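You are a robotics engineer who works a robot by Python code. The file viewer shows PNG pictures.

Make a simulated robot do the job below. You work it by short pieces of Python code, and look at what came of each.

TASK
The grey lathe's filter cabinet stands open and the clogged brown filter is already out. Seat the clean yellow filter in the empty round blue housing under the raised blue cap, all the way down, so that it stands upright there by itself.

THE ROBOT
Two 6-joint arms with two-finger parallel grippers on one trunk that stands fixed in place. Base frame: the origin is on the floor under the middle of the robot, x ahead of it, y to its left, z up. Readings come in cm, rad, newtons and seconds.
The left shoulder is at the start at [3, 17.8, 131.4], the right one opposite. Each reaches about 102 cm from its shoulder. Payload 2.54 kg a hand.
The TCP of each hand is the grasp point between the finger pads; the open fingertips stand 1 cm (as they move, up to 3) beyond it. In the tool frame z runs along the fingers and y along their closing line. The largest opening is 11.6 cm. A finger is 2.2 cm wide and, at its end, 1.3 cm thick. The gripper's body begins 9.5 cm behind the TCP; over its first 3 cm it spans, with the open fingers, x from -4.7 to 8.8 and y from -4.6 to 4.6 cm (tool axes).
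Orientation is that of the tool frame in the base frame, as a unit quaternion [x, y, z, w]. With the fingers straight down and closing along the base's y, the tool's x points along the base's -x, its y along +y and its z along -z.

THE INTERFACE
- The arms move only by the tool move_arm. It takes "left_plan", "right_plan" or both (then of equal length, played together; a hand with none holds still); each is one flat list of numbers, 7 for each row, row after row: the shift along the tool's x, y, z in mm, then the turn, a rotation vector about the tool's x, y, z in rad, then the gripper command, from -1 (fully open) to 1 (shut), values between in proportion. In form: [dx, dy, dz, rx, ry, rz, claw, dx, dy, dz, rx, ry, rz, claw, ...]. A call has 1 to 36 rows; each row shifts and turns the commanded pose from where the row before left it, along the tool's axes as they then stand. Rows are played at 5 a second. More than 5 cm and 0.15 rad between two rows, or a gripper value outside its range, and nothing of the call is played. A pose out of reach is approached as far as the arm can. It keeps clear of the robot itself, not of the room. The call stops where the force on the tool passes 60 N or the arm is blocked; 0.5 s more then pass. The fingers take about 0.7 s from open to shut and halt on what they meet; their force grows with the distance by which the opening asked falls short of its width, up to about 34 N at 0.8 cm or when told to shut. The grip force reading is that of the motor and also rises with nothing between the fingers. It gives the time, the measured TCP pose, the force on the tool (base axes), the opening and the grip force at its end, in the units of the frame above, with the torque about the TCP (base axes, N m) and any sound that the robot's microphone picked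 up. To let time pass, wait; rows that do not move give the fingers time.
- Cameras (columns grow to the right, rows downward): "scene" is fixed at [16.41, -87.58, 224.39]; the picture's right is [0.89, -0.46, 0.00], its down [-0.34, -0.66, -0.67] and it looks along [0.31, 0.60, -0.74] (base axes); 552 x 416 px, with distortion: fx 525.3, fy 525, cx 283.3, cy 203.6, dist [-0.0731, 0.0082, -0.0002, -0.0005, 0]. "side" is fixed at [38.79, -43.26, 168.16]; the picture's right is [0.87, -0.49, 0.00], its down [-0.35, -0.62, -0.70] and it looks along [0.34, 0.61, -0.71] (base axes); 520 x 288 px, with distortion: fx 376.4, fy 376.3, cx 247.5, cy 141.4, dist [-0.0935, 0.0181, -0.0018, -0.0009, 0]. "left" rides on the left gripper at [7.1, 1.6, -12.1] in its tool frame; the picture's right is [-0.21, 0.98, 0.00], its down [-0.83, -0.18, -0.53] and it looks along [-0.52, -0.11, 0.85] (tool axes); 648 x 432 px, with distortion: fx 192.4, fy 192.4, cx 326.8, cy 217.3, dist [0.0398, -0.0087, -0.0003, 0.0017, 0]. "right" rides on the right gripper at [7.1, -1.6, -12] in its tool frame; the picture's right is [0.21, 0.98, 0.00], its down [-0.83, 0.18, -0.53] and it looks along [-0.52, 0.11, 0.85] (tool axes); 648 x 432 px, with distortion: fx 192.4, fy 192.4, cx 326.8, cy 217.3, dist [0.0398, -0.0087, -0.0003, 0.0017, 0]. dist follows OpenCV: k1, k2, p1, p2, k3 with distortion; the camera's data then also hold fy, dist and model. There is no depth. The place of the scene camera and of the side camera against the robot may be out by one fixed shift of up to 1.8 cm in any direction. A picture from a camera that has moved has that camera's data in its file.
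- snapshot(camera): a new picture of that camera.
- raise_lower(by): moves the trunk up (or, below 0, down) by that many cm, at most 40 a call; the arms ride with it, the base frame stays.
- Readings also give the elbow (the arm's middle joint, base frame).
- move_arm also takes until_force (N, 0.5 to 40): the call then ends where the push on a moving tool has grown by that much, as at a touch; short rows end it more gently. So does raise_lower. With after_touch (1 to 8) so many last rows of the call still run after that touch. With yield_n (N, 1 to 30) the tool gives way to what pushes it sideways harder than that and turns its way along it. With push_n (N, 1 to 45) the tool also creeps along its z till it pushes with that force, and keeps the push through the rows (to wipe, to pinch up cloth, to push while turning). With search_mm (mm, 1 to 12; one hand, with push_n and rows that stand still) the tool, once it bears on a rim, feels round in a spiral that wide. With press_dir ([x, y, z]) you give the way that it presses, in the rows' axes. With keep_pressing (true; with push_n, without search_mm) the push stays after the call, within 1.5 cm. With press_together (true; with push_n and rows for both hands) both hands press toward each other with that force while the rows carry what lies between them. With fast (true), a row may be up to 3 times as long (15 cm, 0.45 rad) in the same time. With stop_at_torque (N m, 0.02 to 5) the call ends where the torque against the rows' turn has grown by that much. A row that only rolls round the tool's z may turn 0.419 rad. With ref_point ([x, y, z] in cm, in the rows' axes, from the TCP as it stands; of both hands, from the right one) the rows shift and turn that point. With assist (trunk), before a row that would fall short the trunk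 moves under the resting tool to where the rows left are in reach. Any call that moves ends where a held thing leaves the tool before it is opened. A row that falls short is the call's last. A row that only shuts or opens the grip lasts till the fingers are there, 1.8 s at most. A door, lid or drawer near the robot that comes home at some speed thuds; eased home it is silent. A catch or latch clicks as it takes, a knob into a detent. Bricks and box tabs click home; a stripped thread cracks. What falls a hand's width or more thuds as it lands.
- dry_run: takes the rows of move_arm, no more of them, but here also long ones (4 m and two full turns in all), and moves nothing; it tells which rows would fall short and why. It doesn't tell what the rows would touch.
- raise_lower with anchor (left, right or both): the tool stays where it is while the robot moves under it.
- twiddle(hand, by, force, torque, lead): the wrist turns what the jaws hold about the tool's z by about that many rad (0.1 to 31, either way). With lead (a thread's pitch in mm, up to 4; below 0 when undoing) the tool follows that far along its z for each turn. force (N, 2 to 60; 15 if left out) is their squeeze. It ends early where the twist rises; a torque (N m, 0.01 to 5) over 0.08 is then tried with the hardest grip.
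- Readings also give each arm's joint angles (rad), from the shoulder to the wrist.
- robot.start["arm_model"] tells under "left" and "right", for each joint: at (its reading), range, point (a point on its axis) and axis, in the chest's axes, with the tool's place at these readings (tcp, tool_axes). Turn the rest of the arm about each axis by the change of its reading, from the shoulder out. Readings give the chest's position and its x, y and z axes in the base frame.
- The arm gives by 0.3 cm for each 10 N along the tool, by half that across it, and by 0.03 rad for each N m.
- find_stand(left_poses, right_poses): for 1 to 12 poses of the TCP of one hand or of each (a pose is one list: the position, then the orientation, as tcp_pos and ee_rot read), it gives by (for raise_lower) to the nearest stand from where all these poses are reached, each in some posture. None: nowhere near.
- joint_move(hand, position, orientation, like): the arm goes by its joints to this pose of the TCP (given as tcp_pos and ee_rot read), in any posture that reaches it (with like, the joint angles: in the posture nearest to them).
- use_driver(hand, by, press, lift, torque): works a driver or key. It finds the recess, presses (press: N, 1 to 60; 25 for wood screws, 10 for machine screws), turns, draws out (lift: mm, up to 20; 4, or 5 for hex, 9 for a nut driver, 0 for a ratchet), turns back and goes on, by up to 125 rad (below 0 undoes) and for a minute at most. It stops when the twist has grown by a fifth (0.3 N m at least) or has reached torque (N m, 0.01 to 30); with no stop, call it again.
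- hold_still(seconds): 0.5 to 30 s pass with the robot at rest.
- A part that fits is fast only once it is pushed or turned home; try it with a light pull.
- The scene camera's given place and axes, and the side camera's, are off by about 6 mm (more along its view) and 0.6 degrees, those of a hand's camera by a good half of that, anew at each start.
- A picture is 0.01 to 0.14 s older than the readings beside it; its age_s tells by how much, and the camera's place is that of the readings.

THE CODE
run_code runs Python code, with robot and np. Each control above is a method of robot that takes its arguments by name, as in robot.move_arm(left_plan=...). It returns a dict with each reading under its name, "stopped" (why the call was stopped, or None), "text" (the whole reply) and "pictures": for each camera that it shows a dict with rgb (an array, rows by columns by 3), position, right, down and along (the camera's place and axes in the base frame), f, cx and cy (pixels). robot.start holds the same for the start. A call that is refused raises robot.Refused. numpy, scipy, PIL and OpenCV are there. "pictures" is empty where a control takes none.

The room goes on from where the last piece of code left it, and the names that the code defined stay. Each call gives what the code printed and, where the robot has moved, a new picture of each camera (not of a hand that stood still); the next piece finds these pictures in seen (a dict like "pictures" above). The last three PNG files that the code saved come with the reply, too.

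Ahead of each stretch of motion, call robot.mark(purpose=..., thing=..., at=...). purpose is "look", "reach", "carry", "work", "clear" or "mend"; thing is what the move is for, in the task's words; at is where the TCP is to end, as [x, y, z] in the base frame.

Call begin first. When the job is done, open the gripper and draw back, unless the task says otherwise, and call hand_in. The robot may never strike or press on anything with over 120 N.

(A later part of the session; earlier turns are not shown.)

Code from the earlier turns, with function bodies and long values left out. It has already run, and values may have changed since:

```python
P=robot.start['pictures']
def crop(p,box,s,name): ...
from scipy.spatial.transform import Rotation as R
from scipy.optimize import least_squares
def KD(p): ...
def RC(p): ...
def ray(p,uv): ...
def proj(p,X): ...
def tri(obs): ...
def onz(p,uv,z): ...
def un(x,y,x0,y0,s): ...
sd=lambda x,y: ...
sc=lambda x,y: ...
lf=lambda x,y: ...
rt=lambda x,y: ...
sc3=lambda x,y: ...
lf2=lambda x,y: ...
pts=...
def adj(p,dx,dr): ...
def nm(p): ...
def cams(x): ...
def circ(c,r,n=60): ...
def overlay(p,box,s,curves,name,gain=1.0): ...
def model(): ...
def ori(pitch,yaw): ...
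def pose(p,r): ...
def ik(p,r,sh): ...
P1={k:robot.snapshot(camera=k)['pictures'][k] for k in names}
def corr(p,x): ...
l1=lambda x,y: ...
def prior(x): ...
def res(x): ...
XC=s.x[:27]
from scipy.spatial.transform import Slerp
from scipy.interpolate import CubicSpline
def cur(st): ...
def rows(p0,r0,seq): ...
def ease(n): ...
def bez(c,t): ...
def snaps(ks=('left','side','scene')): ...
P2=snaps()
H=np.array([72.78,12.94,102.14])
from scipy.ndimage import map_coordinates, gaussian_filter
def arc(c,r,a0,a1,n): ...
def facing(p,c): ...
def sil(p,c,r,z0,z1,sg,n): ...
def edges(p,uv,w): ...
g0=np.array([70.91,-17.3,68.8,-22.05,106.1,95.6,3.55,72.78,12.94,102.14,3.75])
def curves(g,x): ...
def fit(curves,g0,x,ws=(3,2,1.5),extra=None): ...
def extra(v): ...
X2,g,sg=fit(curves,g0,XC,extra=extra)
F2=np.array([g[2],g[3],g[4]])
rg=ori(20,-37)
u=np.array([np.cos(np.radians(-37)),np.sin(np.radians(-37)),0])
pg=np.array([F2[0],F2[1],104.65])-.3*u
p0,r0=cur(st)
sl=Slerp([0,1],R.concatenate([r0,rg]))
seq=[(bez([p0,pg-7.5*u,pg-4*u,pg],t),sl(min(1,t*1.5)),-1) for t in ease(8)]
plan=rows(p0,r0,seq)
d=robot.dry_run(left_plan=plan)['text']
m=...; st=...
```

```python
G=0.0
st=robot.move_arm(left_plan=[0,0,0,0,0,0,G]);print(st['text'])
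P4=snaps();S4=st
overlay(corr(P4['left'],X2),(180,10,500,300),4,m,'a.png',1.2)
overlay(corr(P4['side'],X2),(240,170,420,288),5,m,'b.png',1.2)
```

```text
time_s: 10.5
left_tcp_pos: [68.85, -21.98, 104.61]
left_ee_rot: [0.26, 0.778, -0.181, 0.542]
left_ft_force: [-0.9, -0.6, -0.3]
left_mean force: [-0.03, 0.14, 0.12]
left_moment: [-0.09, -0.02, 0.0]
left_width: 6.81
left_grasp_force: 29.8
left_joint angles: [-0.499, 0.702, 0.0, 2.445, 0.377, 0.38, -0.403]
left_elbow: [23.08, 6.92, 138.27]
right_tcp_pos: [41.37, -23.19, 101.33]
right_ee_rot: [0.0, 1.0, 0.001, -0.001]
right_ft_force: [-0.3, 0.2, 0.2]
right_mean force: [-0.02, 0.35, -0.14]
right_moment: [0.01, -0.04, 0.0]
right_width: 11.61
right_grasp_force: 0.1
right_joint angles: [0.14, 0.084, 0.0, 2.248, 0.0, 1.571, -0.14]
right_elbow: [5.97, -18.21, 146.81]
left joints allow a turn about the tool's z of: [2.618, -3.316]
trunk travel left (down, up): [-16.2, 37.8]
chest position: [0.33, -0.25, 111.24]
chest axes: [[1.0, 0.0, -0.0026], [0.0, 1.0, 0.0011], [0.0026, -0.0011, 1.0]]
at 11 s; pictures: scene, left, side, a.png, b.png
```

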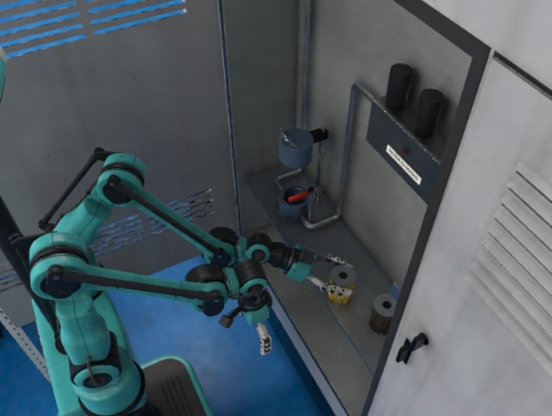

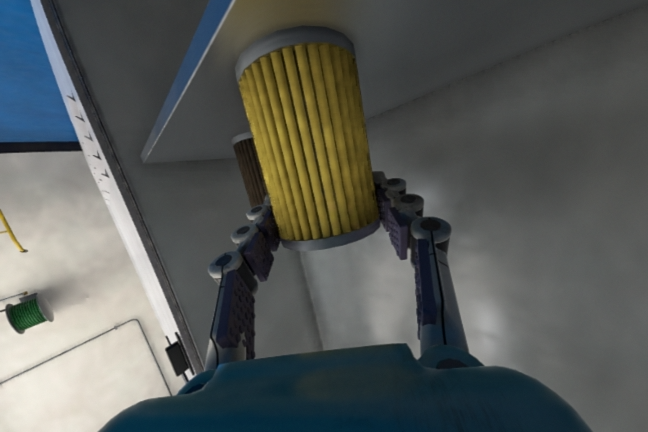

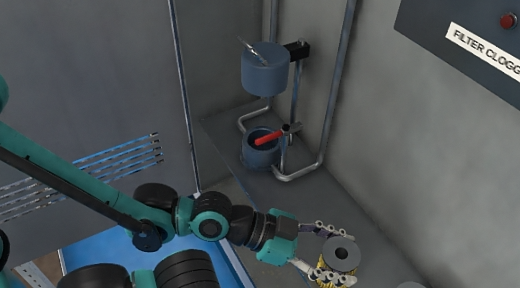

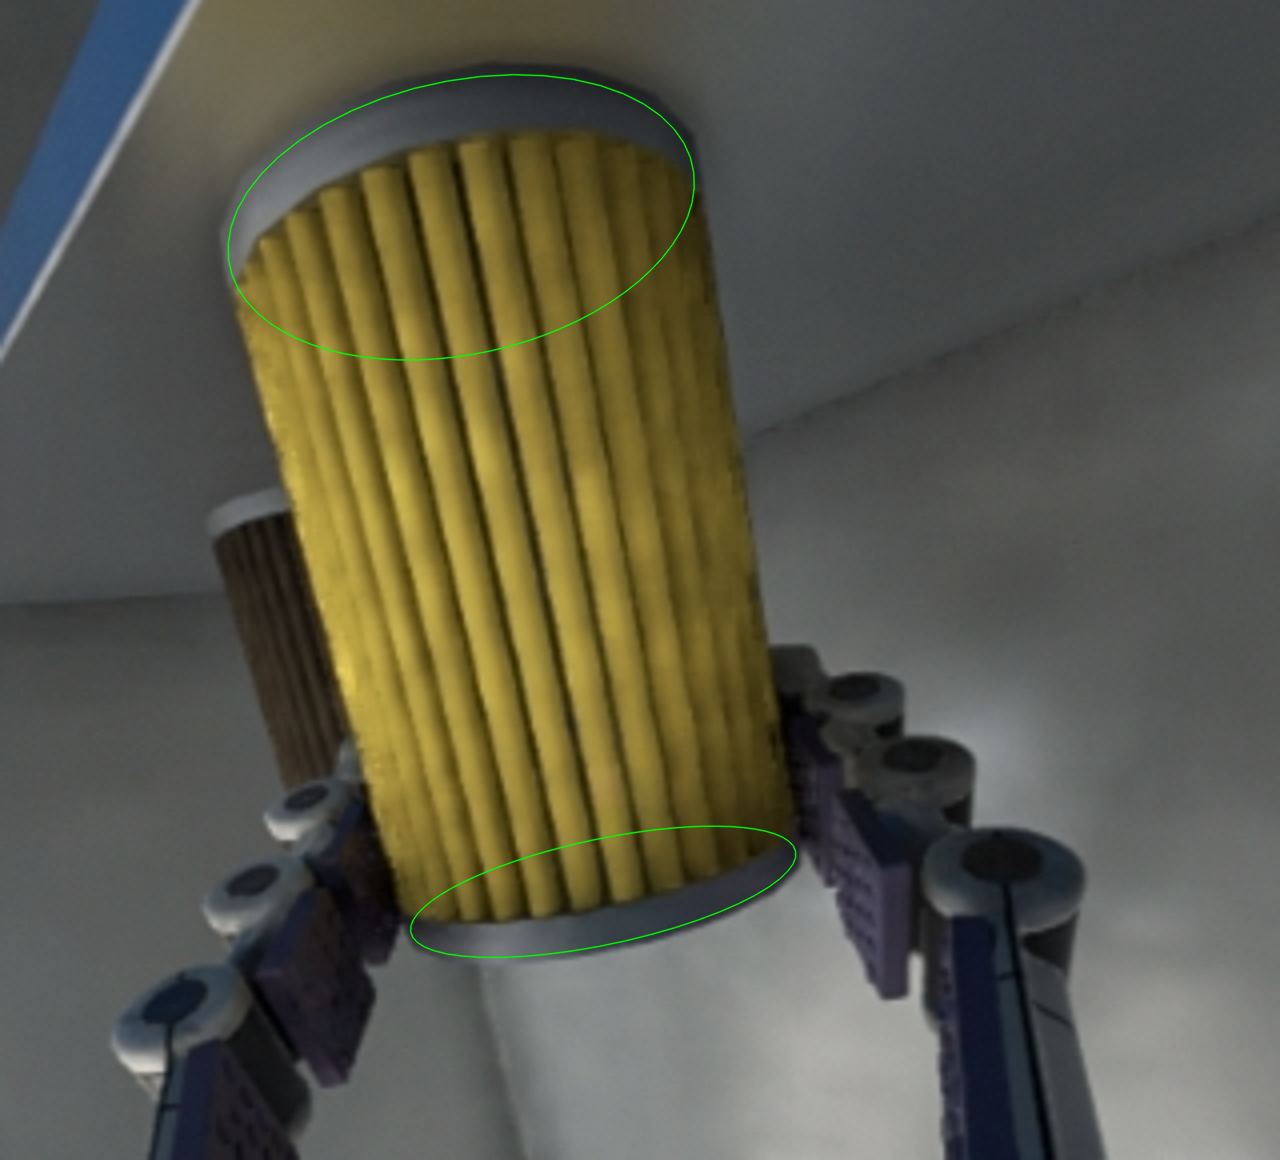

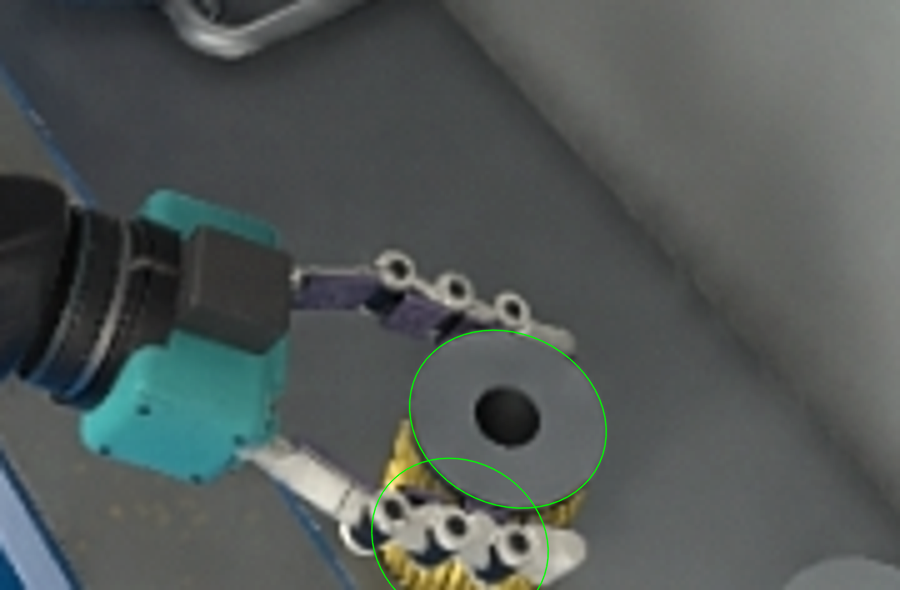

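```python
H=g[7:10].copy()
p0,r0=cur(st)
fb_tool=r0.inv().apply(np.array([68.98,-22.06,95.78])-p0);print(fb_tool)
rh=ori(20,-10)
ph=np.array([H[0],H[1],H[2]+1.3])-rh.apply(fb_tool);print(ph)
W=np.array([p0,p0+[-.2,.3,2.0],[66.5,-18,109],[61.8,-8,112],[59.8,3,112.6],[61,11.5,112.6],[66,14.1,112.5],ph])
yaws=[-37,-37,-34,-26,-17,-11.5,-10,-10]
L=np.r_[0,np.cumsum(np.linalg.norm(np.diff(W,axis=0),axis=1))]
from scipy.interpolate import PchipInterpolator
cs=CubicSpline(L,W,bc_type='natural');ys=PchipInterpolator(L,yaws)
seq=[(cs(t*L[-1]),ori(20,float(ys(t*L[-1]))),G) for t in ease(26)]
lever=np.r_[np.linspace([66.8,5.8,110.2],[78,5.8,110.2],30),np.linspace([74.3,5.8,96],[74.3,5.8,111.2],30)]
def clear(p,r,half=3.45):
    f=np.array([[x,sg*y,z] for sg in(-1,1) for x in(-1.1,0,1.1) for y,z in((half+1.3,2.6),(half+1.3,1.3),(half+1.7,0),(half+1.9,-2.2),(half+2.1,-4.6))])
    fw=p+r.apply(f);c=p+r.apply(fb_tool)
    return round(float(np.linalg.norm(fw[:,None]-lever[None],axis=2).min()-.8),1),round(float(np.linalg.norm(lever[:,:2]-c[:2],axis=1).min()-3.55-.8),1)
for p,r,_ in seq: print(p.round(1),clear(p,r))
plan=rows(p0,r0,seq);print(robot.dry_run(left_plan=plan)['text'])
```

```text
[8.23010474 0.01241037 3.20272102]
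[ 72.82909555  12.96943452 112.21993028]
[ 68.8 -21.9 105.5] (20.1, 23.5)
[ 68.7 -21.7 106.5] (19.7, 23.3)
[ 68.3 -21.1 107.5] (18.9, 22.6)
[ 67.6 -19.9 108.3] (17.7, 21.5)
[ 66.7 -18.3 108.9] (16.1, 19.8)
[ 65.7 -16.5 109.5] (14.4, 18.1)
[ 64.6 -14.6 110.2] (12.9, 16.3)
[ 63.7 -12.7 110.8] (11.4, 14.5)
[ 62.8 -10.7 111.4] (10.2, 12.7)
[ 62.   -8.6 111.9] (9.0, 10.8)
[ 61.3  -6.3 112.2] (7.4, 8.9)
[ 60.8  -3.9 112.5] (5.7, 7.0)
[ 60.3  -1.4 112.6] (3.7, 5.2)
[ 60.    1.3 112.6] (2.7, 3.7)
[ 59.7   4.  112.6] (3.5, 2.8)
[ 59.6   6.7 112.6] (5.5, 2.7)
[ 59.9   9.2 112.6] (5.3, 3.2)
[ 60.8  11.2 112.6] (4.0, 3.6)
[ 62.4  12.8 112.6] (2.9, 3.8)
[ 64.4  13.7 112.5] (2.4, 3.9)
[ 66.3  14.1 112.5] (2.5, 4.0)
[ 68.1  14.1 112.4] (2.5, 4.0)
[ 69.6  13.9 112.4] (2.3, 3.7)
[ 71.   13.5 112.3] (1.9, 3.4)
[ 72.   13.2 112.3] (1.6, 3.1)
[ 72.8  13.  112.2] (1.3, 2.8)
every row is in reach
at 11 s; pictures: scene, side
```

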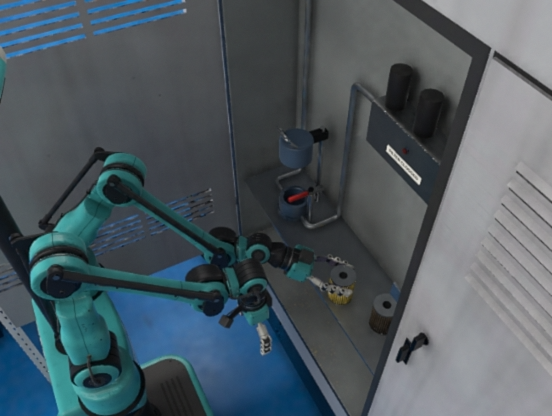

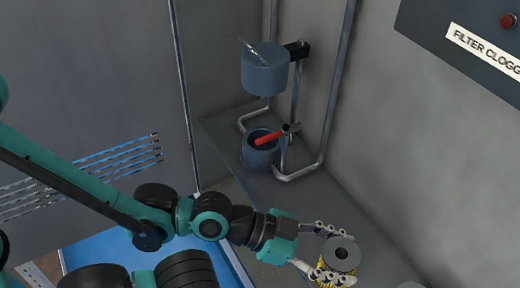

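```python
robot.mark(purpose='carry',thing='clean yellow filter',at=[float(a) for a in ph])
st=robot.move_arm(left_plan=plan);print(ph,st['text'])
P5=snaps();S5=st
p,r=cur(st);fb=p+r.apply(fb_tool);print(fb,(r*rh.inv()).as_rotvec())
m=[circ(fb,g[6]),circ(fb+[0,0,10.3],g[6]),circ(H,3.7),circ(H,4.8)]
overlay(corr(P5['left'],X2),(180,0,440,270),4,m,'a.png',1.4)
overlay(corr(P5['side'],X2),(200,70,320,190),8,m,'b.png',1.4)
crop(P5['side'],(200,70,320,190),8,'c.png')
```

```text
[ 72.82909555  12.96943452 112.21993028] time_s: 16.2
left_tcp_pos: [72.75, 13.07, 112.2]
left_ee_rot: [0.071, 0.815, -0.051, 0.573]
left_ft_force: [1.0, 0.4, -1.4]
left_moment: [-0.01, -0.04, -0.02]
left_width: 6.81
left_grasp_force: 30.4
left_joint angles: [-0.014, 0.401, 0.0, 2.361, 0.424, 0.377, -0.45]
left_elbow: [16.84, 17.45, 144.17]
right_tcp_pos: [41.32, -23.11, 101.46]
right_ee_rot: [0.0, 1.0, 0.0, -0.001]
right_ft_force: [0.0, 0.8, -0.7]
right_moment: [0.02, -0.01, -0.02]
right_width: 11.61
right_grasp_force: 0.1
right_joint angles: [0.14, 0.084, 0.0, 2.248, 0.0, 1.569, -0.14]
right_elbow: [5.97, -18.21, 146.81]
left joints allow a turn about the tool's z of: [2.618, -3.491]
trunk travel left (down, up): [-16.2, 37.8]
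chest position: [0.26, 0.06, 111.21]
chest axes: [[1.0, 0.0, -0.0028], [0.0, 1.0, 0.0002], [0.0028, -0.0002, 1.0]]
[ 72.97585481  13.02685011 103.3716747 ] [-0.00243022 -0.00362025 -0.00049809]
at 16 s; pictures: scene, left, side, a.png, b.png, c.png
```

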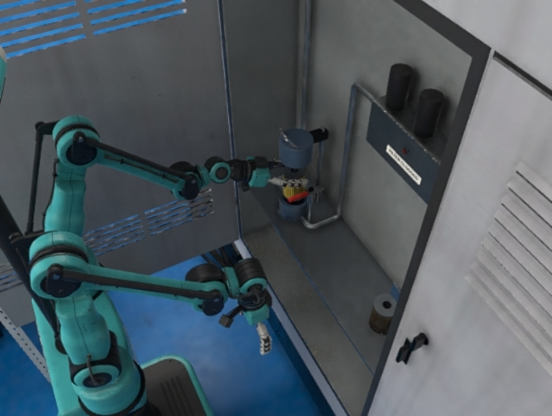

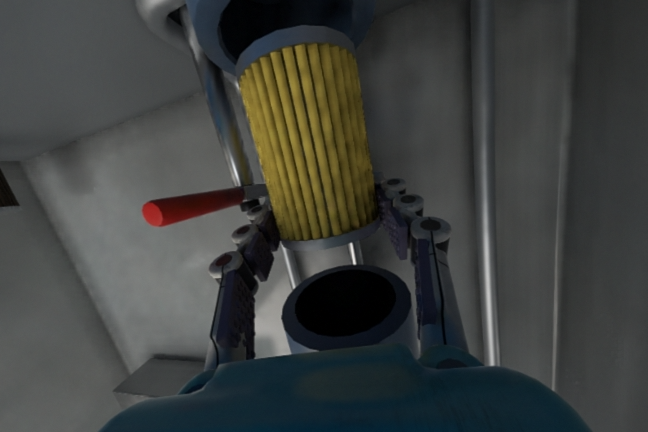

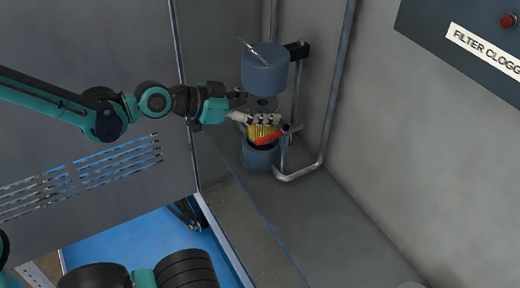

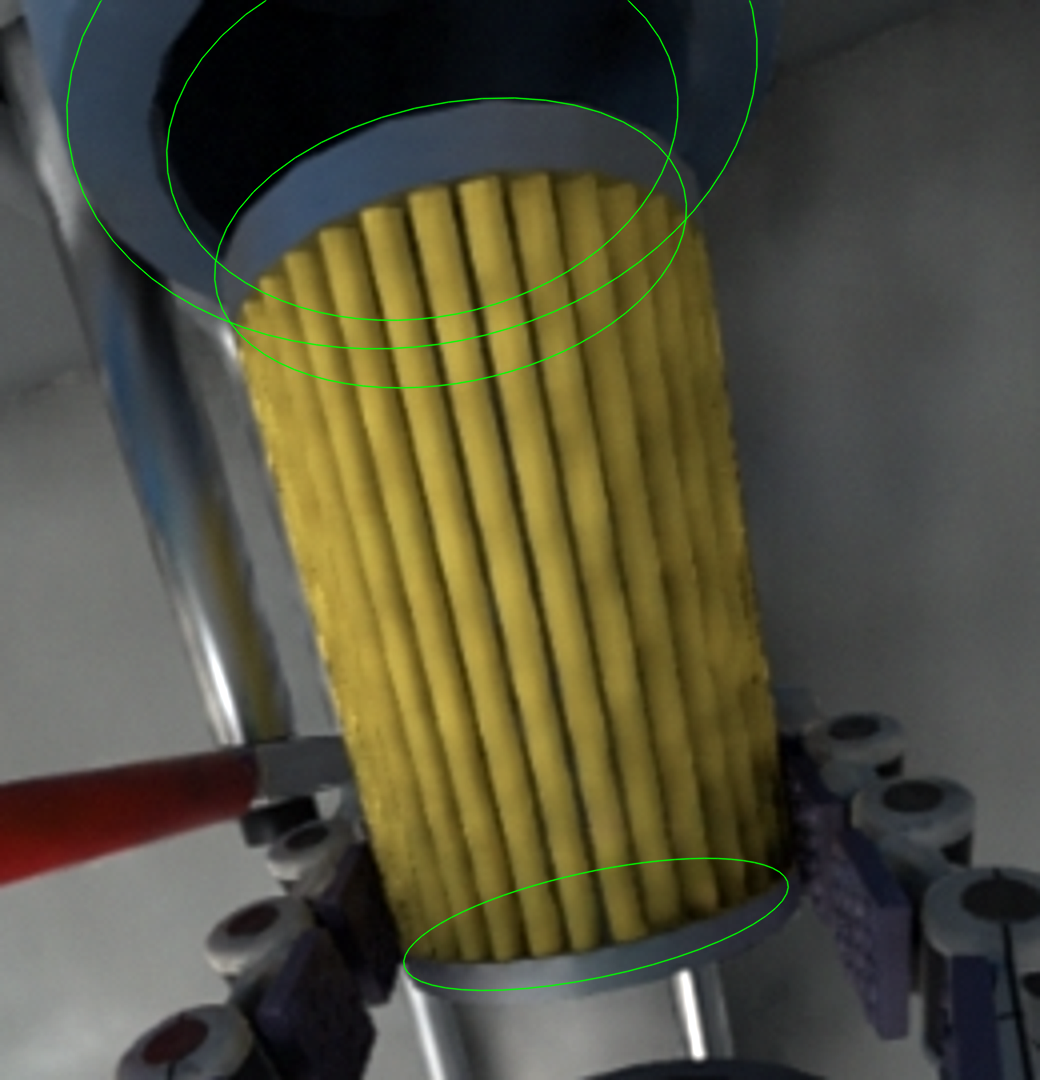

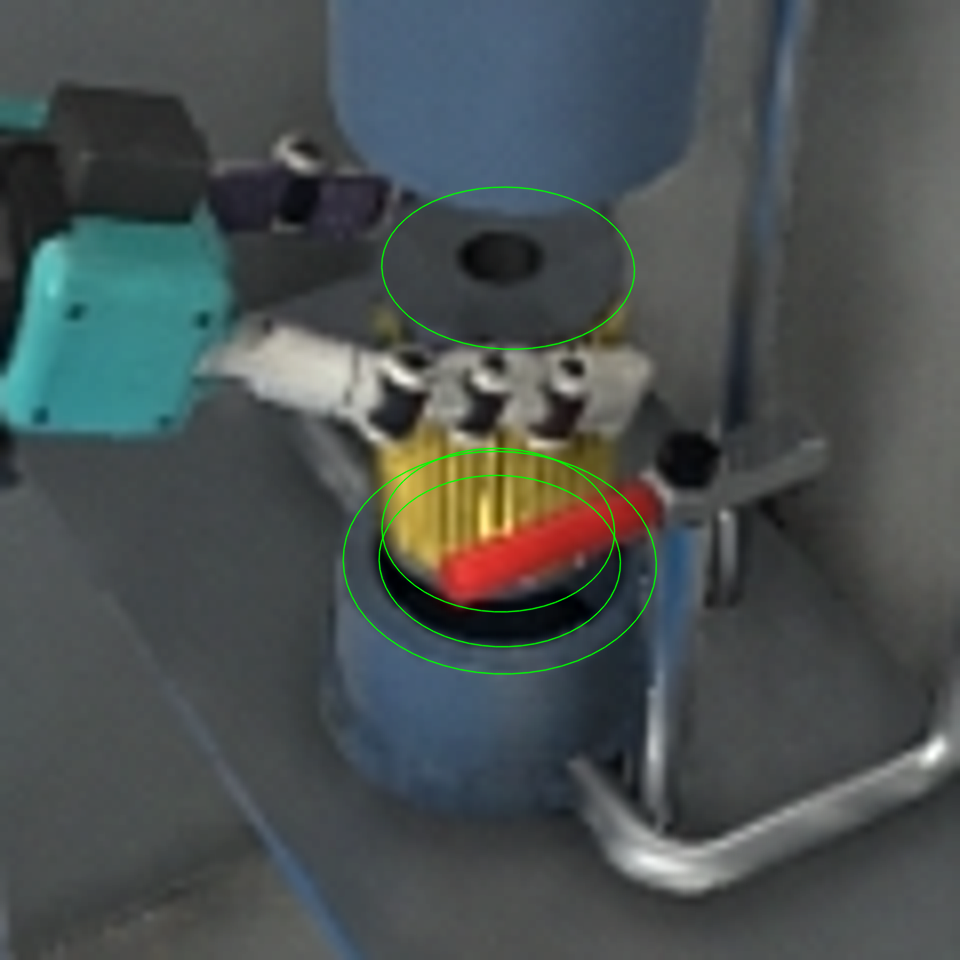

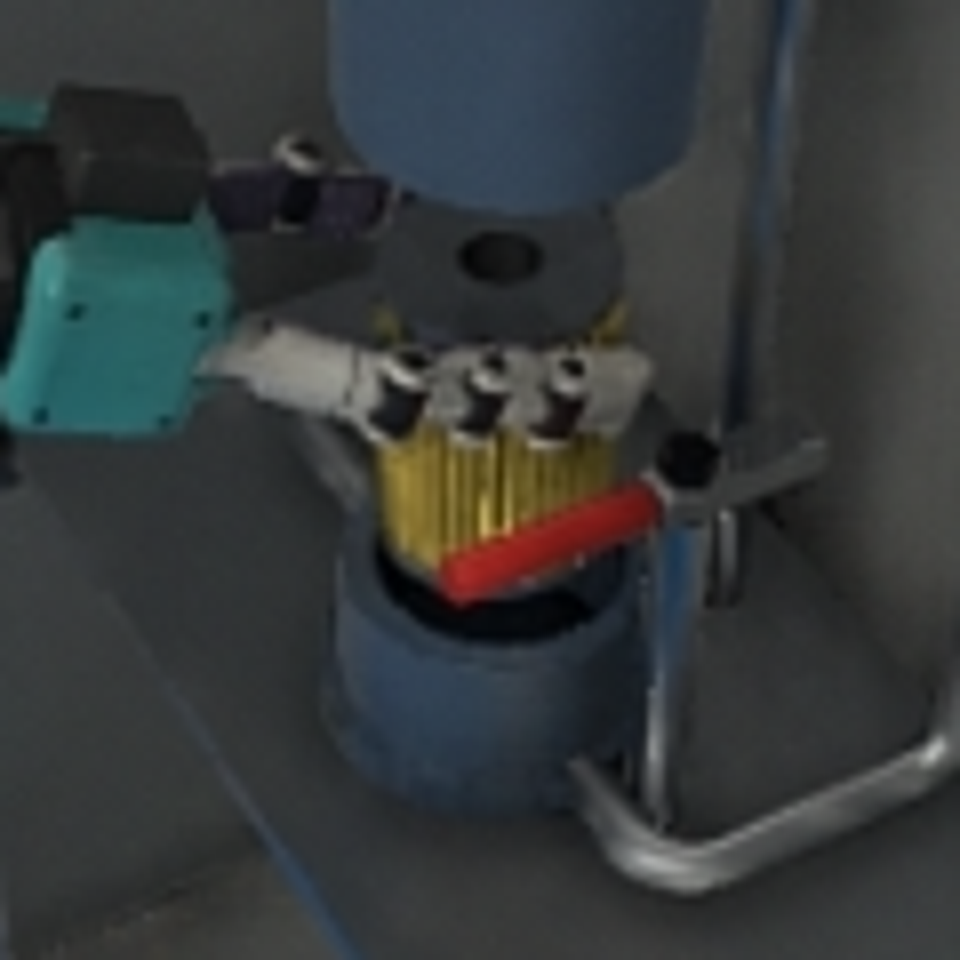

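```python
def avg(k,n=5):
    q=[robot.snapshot(camera=k)['pictures'][k] for _ in range(n)];p=dict(q[0]);p['rgb']=np.mean([a['rgb'] for a in q],0).round().astype(np.uint8);p['name']=k;return p
P5['left']=avg('left');P5['side']=avg('side')
def gam(p,ga=.55):
    q=dict(p);q['rgb']=(255*(p['rgb']/255.)**ga).astype(np.uint8);return q
crop(gam(P5['left']),(170,0,400,110),6,'a.png')
overlay(gam(corr(P5['left'],X2)),(260,240,440,370),6,[circ([H[0],H[1],119.5],3.75),circ([H[0],H[1],119.5],4.9)],'b.png')
```

```text
at 16 s; pictures: a.png, b.png
```

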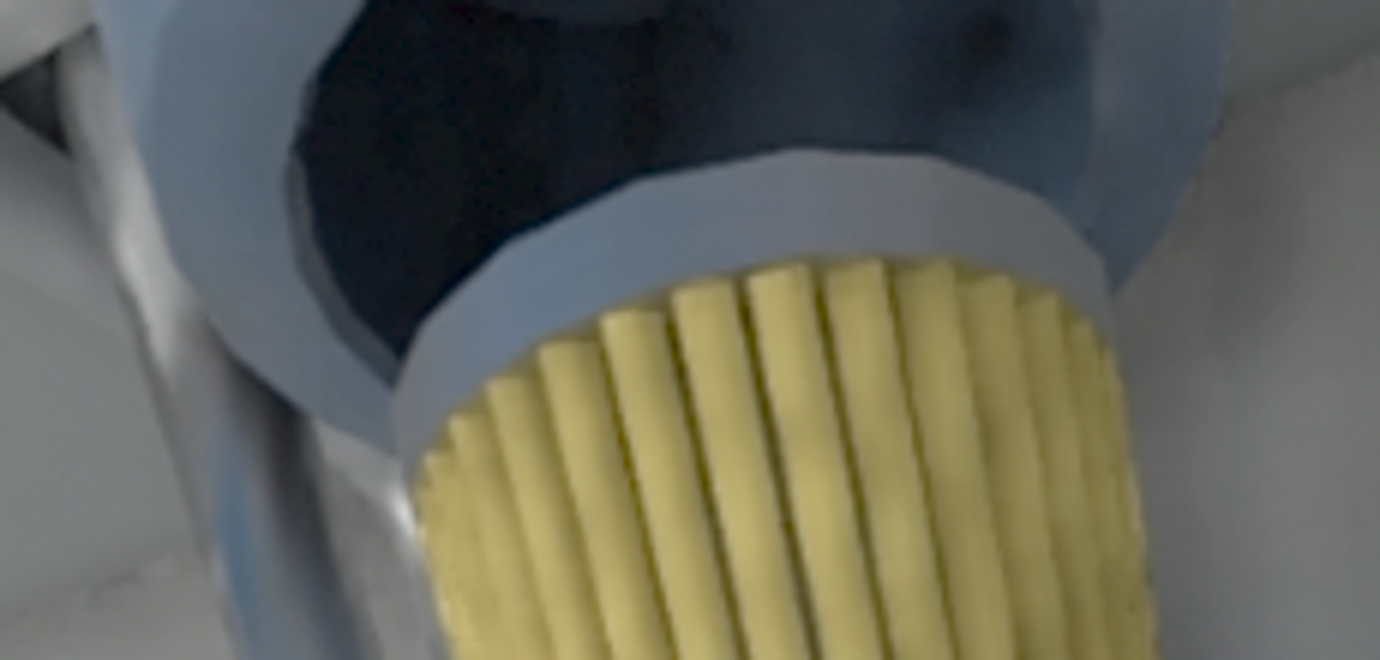

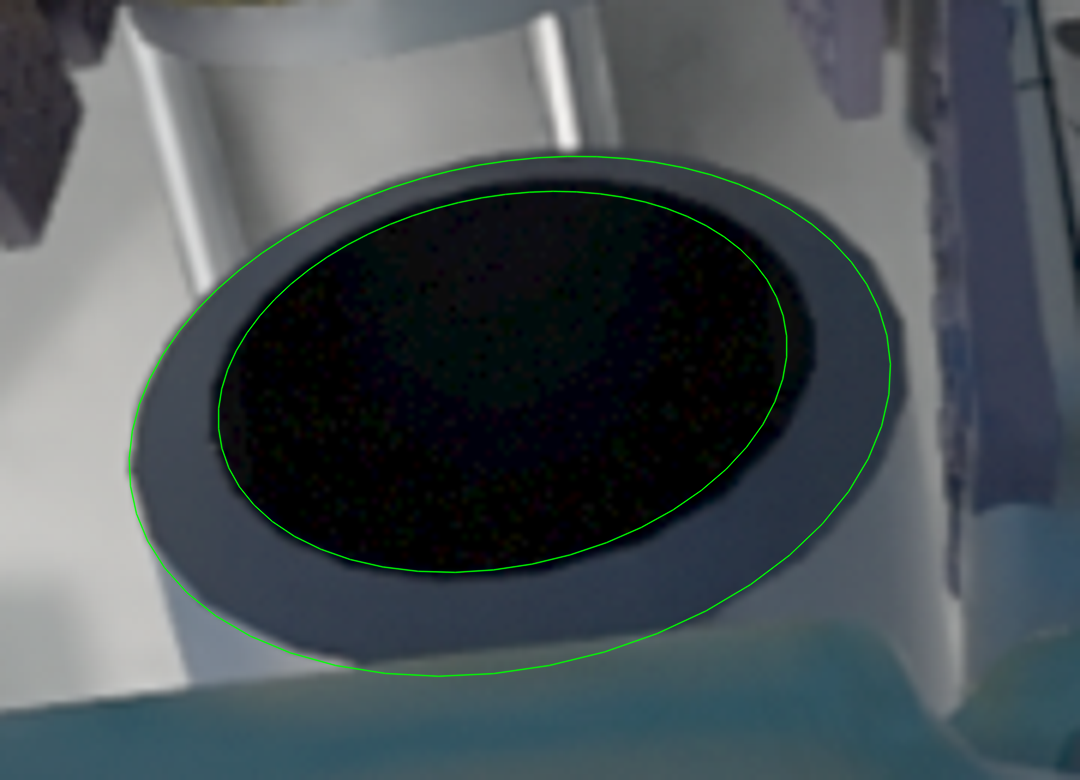

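```python
rin_px=[un(x,y,170,0,6) for x,y in[(362,3),(318,68),(293,140),(284,200),(296,265),(335,345),(385,392),(1092,20),(1103,90),(1102,160)]]
rout_px=[un(x,y,170,0,6) for x,y in[(162,45),(148,130),(178,265),(235,355),(305,413),(380,452),(1226,90),(1205,165),(1170,232),(1130,280)]]
L5=gam(P5['left'],.7)
# fb xyz, tilt xy, height, rf, H xyz, rin, rout, capz, cap rin, cap rout
q0=np.r_[fb+[0,.1,0],0,0,10.3,3.53,H+[0,.1,0],3.95,5.0,119.5,3.97,5.0]
def curves2(q,x):
    b=q[:3];h=q[5];r=q[6];Hc=q[7:10];Rt=R.from_rotvec([q[3],q[4],0]);T=lambda c:b+Rt.apply(c-b)
    p=corr(L5,x);a=facing(p,b);top=b+[0,0,h];cap=np.r_[Hc[:2],q[12]]
    out=[(p,T(sil(p,b,r,b[2]+1,b[2]+8,1,10))),(p,T(sil(p,b,r,b[2]+1,b[2]+8,-1,10))),(p,T(arc(b,r,a-65,a+65,14))),(p,T(arc(top,r,a-65,a-5,8))),
      (p,arc(cap,q[13],0,345,24)),(p,arc(cap,q[14],a+60,a+300,16))]
    p=corr(P5['side'],x);out+=[(p,T(arc(top,1.15,0,330,10)))]
    a=facing(p,cap);out+=[(p,arc(cap,q[14],a-80,a+80,12)),(p,sil(p,cap,q[14],120,125,1,6)),(p,sil(p,cap,q[14],120,124,-1,6))]
    out+=[(p,arc(Hc,q[10],a-80,a+20,10))]
    for qq in(P['left'],P1['left']):
        p=corr(qq,x);a=facing(p,Hc);out+=[(p,arc(Hc,q[10],a-60,a+60,10))]
    return out
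def extra2(v):
    q=v[27:];p=corr(L5,v[:27]);r=list(q[3:5]/.01)+[(q[6]-3.52)/.03,(q[5]-10.3)/.1,(q[11]-q[14])/.03]
    for px,rad in((rin_px,q[10]),(rout_px,q[11])):
        for uv in px:
            o,d=ray(p,uv);X=o+d*(q[9]-o[2])/d[2];r.append((np.linalg.norm(X[:2]-q[7:9])-rad)/.04)
    return r+extra(v)
X3,q,sg=fit(curves2,q0,X2,ws=(3.5,2.5,2),extra=extra2)
np.set_printoptions(suppress=True,linewidth=160)
print(X3.round(3),q.round(3),sg.round(3),'offset',q[7:10]-q[:3],sep='\n')
overlay(gam(corr(P5['left'],X3)),(170,0,400,110),6,[circ(q[:3],q[6]),circ(q[7:10],q[10]),circ(q[7:10],q[11])],'a.png')
```

```text
[(-0.01, 10), (-0.01, 10), (-0.02, 14), (0.02, 8), (0.0, 24), (0.03, 16), (-0.0, 10), (0.05, 11), (-0.0, 6), (0.21, 6), (0.01, 9), (0.15, 10), (0.04, 10)]
[-0.106  0.515 -0.221  0.084 -0.058 -0.045  0.002  0.002 -0.002 -0.151  0.039  0.126 -0.001 -0.005  0.002  0.049  0.082  0.431 -0.001  0.009  0.002  0.004
 -0.119  0.118  0.002  0.     0.001]
[ 72.993  13.228 103.502   0.001  -0.004  10.209   3.529  73.154  13.121 101.892   3.905   4.898 119.204   3.923   4.924]
[0.11  0.19  0.129 0.004 0.006 0.063 0.021 0.112 0.189 0.122 0.032 0.037 0.155 0.029 0.036]
offset
[ 0.16152476 -0.10762954 -1.61039617]
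at 16 s; pictures: a.png
```

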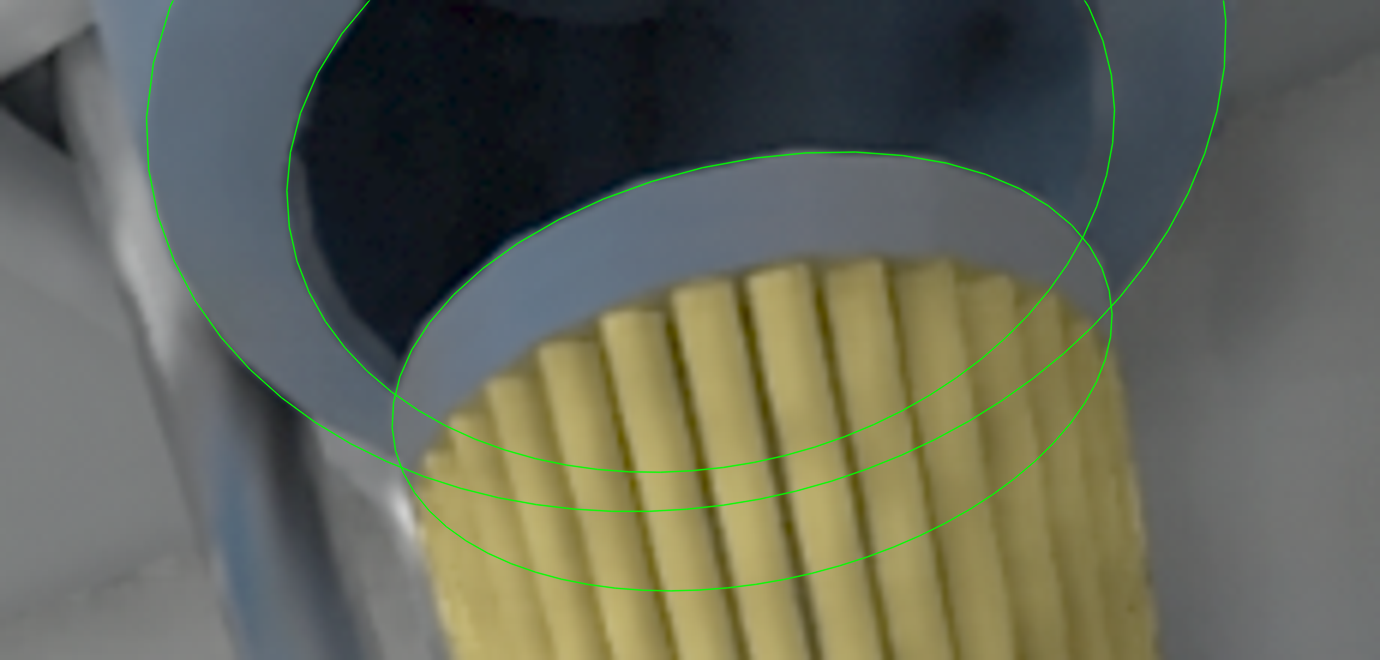

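```python
p0,r0=cur(st);off=np.array([.15,-.1,0])
seq=[(p0+off+[0,0,-d],r0,G) for d in np.arange(.5,8.01,.5)]
robot.mark(purpose='carry',thing='clean yellow filter',at=[float(a) for a in p0+off+[0,0,-7]])
st=robot.move_arm(left_plan=rows(p0,r0,seq),until_force=7);print(st['text'])
P6=snaps();S6=st
crop(gam(P6['left']),(150,0,480,290),4,'a.png')
crop(gam(P6['side'],.7),(200,70,320,190),8,'b.png')
```

```text
time_s: 19.6
left_tcp_pos: [73.03, 13.05, 105.99]
left_ee_rot: [0.071, 0.814, -0.051, 0.574]
left_ft_force: [0.3, -0.3, 0.2]
left_moment: [-0.02, -0.06, -0.02]
left_width: 6.81
left_grasp_force: 30.4
left_joint angles: [-0.014, 0.552, 0.0, 2.541, 0.428, 0.377, -0.452]
left_elbow: [21.59, 17.29, 141.1]
right_tcp_pos: [41.33, -23.11, 101.45]
right_ee_rot: [0.0, 1.0, 0.0, -0.001]
right_ft_force: [-0.2, 0.1, 0.9]
right_moment: [0.01, -0.01, 0.02]
right_width: 11.61
right_grasp_force: 0.0
right_joint angles: [0.14, 0.086, 0.0, 2.248, 0.0, 1.571, -0.14]
right_elbow: [5.85, -18.25, 146.69]
left joints allow a turn about the tool's z of: [2.618, -3.491]
trunk travel left (down, up): [-16.2, 37.8]
chest position: [0.25, 0.06, 111.2]
chest axes: [[1.0, 0.0, -0.0027], [0.0, 1.0, 0.0002], [0.0027, -0.0002, 1.0]]
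stopped in row 15 (left hand): the force on the tool changed by as much as was asked; the commanded pose now lies on the row's line, as far along as the tool got
at 20 s; pictures: scene, left, side, a.png, b.png
```

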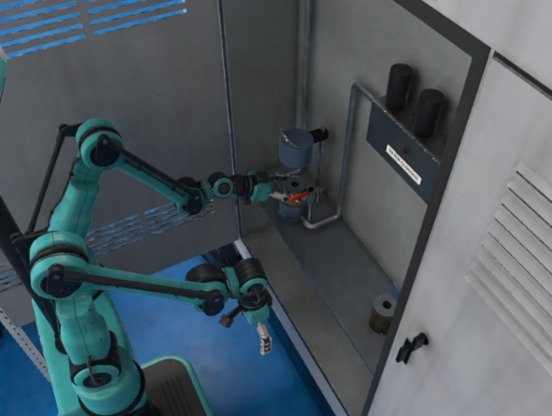

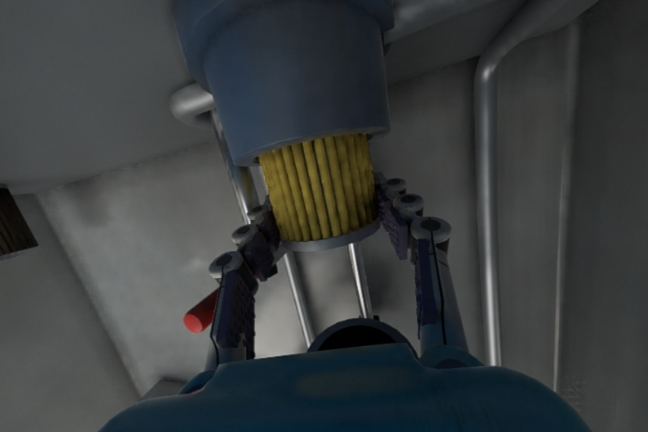

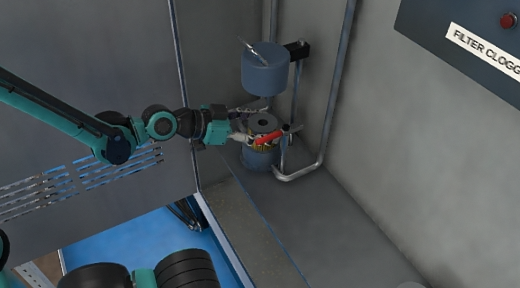

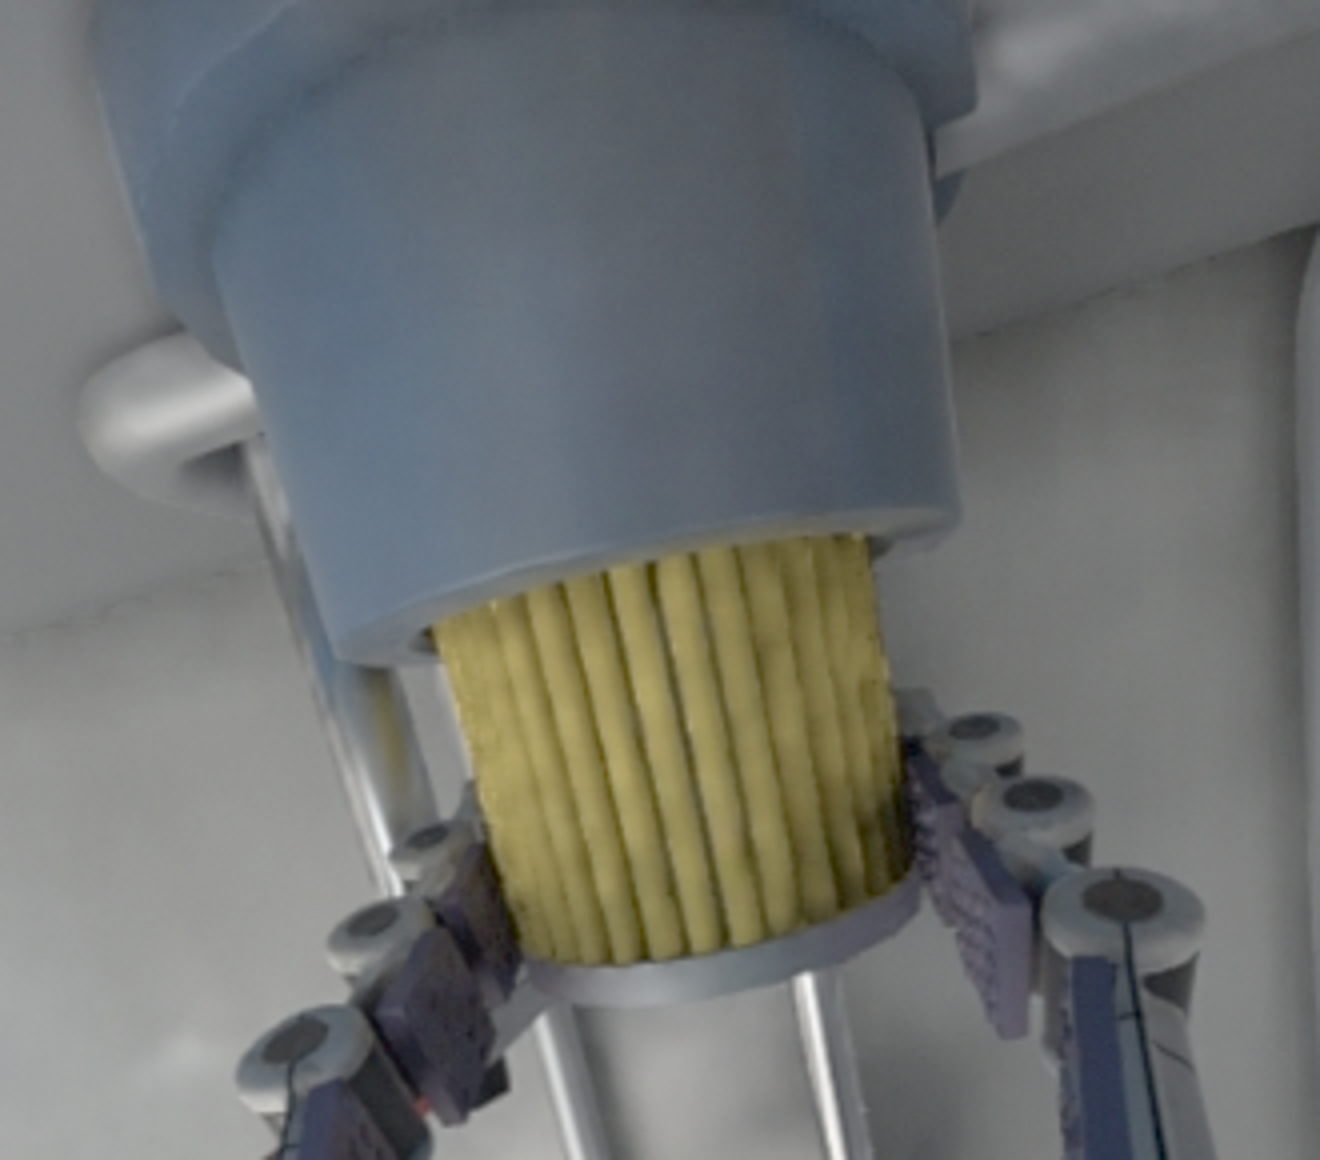

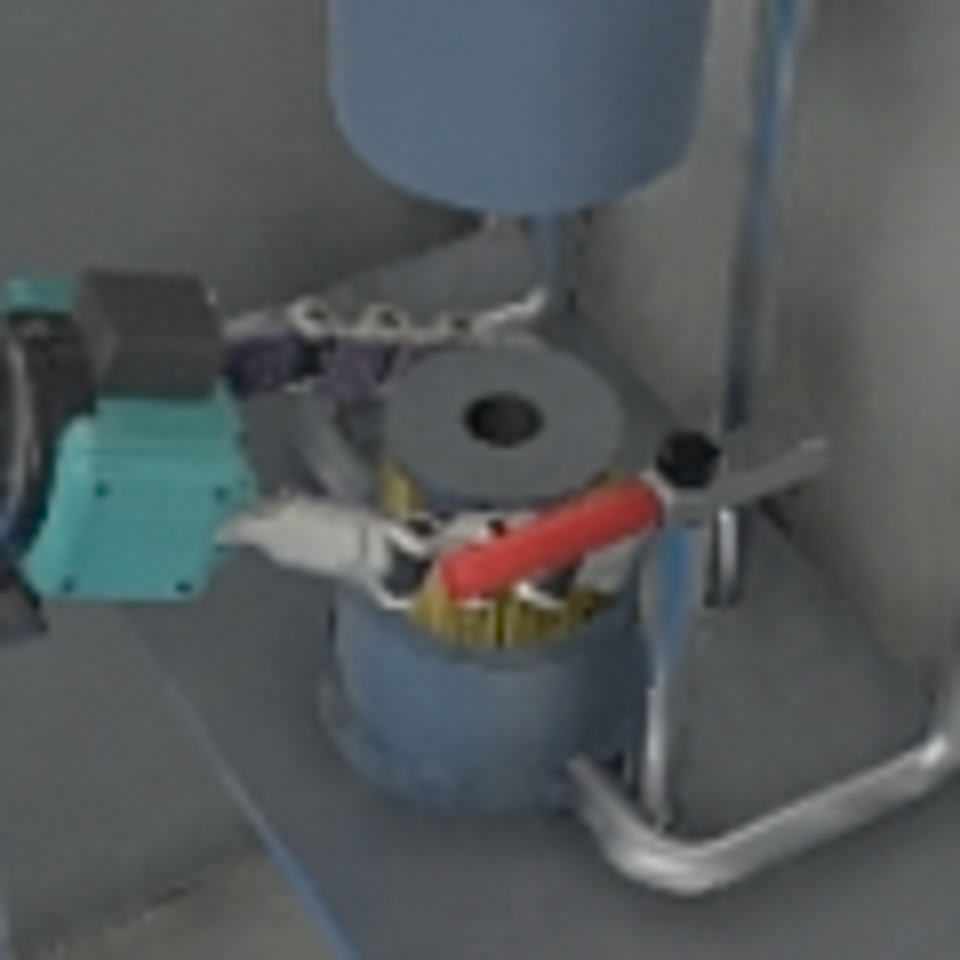

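```python
Hc=q[7:10];zb=q[2]-(112.2-105.99);print(zb,zb-1.38)
p=corr(P6['left'],X3)
overlay(gam(p),(150,0,430,180),5,[circ([Hc[0],Hc[1],zb],4.9),circ([Hc[0],Hc[1],zb],5.5),circ([Hc[0],Hc[1],zb-1.38],5.5),circ(Hc,4.9)],'a.png')
for uv in[(220,215),(260,125),(340,60),(430,22),(850,32),(900,75)]:
    o,d=ray(p,un(*uv,150,0,4));a=d[:2]@d[:2];b=2*d[:2]@(o[:2]-Hc[:2]);c=((o[:2]-Hc[:2])**2).sum()-4.9**2
    D=b*b-4*a*c
    if D>0: print((o+d*(-b-np.sqrt(D))/2/a).round(2))
```

```text
97.2924371204566 95.9124371204566
[69.16 10.29 97.38]
[68.53 11.51 97.28]
[68.27 12.69 97.31]
[68.28 13.66 97.35]
[70.6  17.3  97.31]
[71.81 17.83 97.17]
at 20 s; pictures: a.png
```

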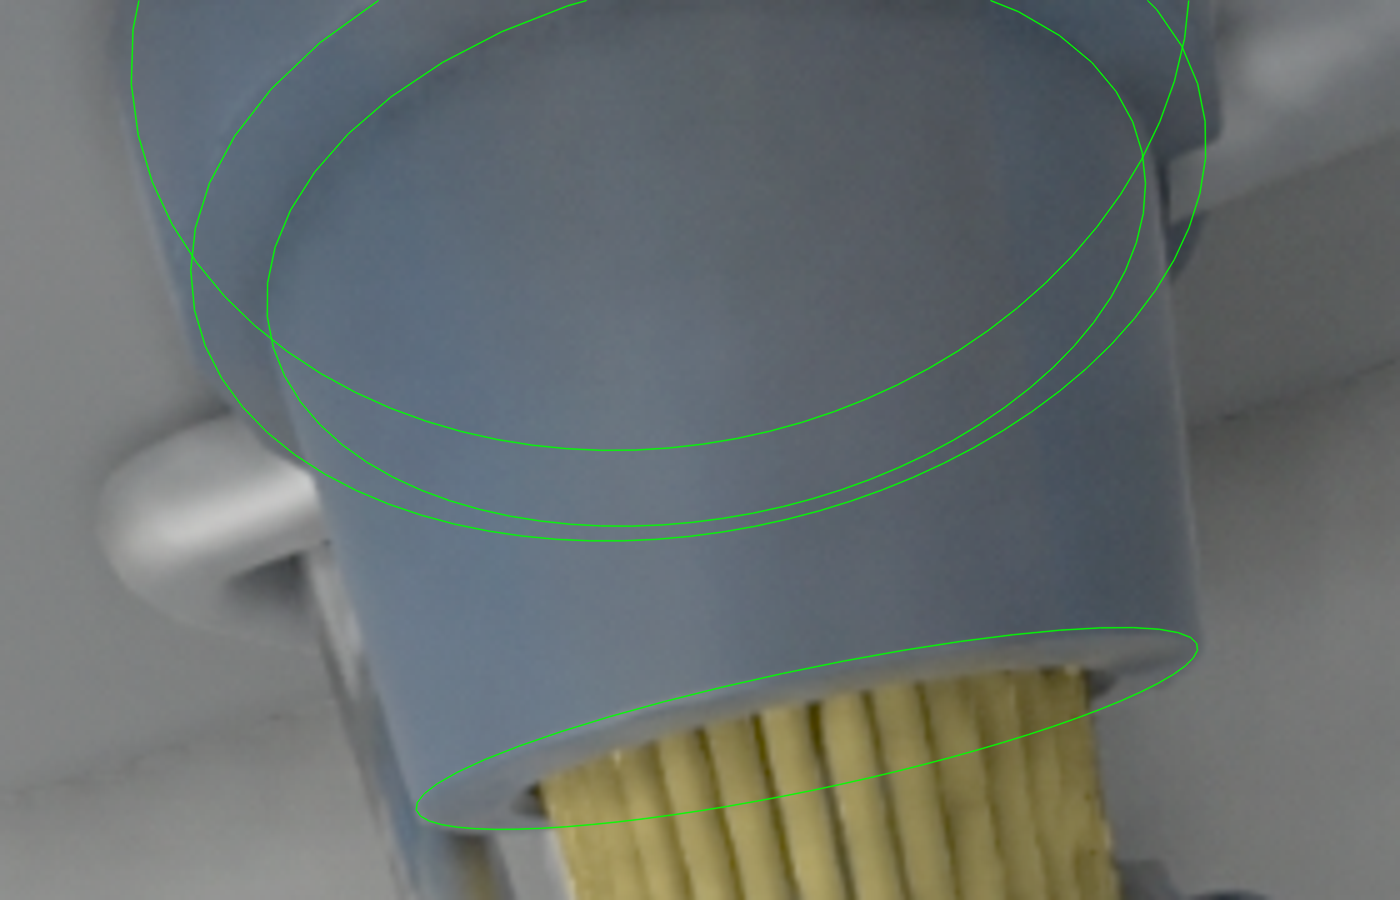

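```python
p0,r0=cur(st);u=r0.as_matrix()[:,2].copy();u[2]=0;u/=np.linalg.norm(u)
pe=p0-16*u+[0,0,1]
robot.mark(purpose='clear',thing='clean yellow filter',at=[float(a) for a in pe])
st=robot.move_arm(left_plan=[0,0,0,0,0,0,-.42]);print(st['left_width'],st['left_grasp_force'],st['left_ft_force'],st['stopped'])
if 7.7<st['left_width']<9 and not st['stopped']:
    seq=[(p0+(pe-p0)*t,r0,-.42 if t<.65 else -1) for t in ease(9)]
    st=robot.move_arm(left_plan=rows(p0,r0,seq));print(st['text'])
P7=snaps()
m=[circ([Hc[0],Hc[1],97.3+q[5]],q[6]),circ(Hc,4.9)]
overlay(gam(corr(P7['left'],X3),.7),(220,90,440,290),5,m,'a.png')
overlay(gam(corr(P7['side'],X3),.7),(200,70,320,190),8,m,'b.png')
```

```text
8.21 0.0 [0.3, -0.2, 0.3] None
time_s: 22.9
left_tcp_pos: [57.06, 15.78, 107.09]
left_ee_rot: [0.071, 0.815, -0.051, 0.573]
left_ft_force: [-0.3, 0.8, -0.1]
left_moment: [-0.01, 0.05, -0.01]
left_width: 11.62
left_grasp_force: 0.1
left_joint angles: [0.066, 0.25, 0.0, 2.745, 0.592, 0.417, -0.632]
left_elbow: [11.53, 18.21, 145.63]
right_tcp_pos: [41.3, -23.1, 101.47]
right_ee_rot: [0.0, 1.0, 0.0, -0.001]
right_ft_force: [0.2, -0.2, 0.2]
right_moment: [0.0, -0.04, 0.03]
right_width: 11.61
right_grasp_force: 0.1
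right_joint angles: [0.14, 0.087, 0.0, 2.248, 0.0, 1.571, -0.14]
right_elbow: [5.85, -18.15, 146.71]
left joints allow a turn about the tool's z of: [2.269, -3.665]
trunk travel left (down, up): [-16.2, 37.8]
chest position: [0.15, -0.04, 111.3]
chest axes: [[1.0, 0.0, -0.002], [0.0, 1.0, 0.0001], [0.002, -0.0001, 1.0]]
at 23 s; pictures: scene, left, side, a.png, b.png
```

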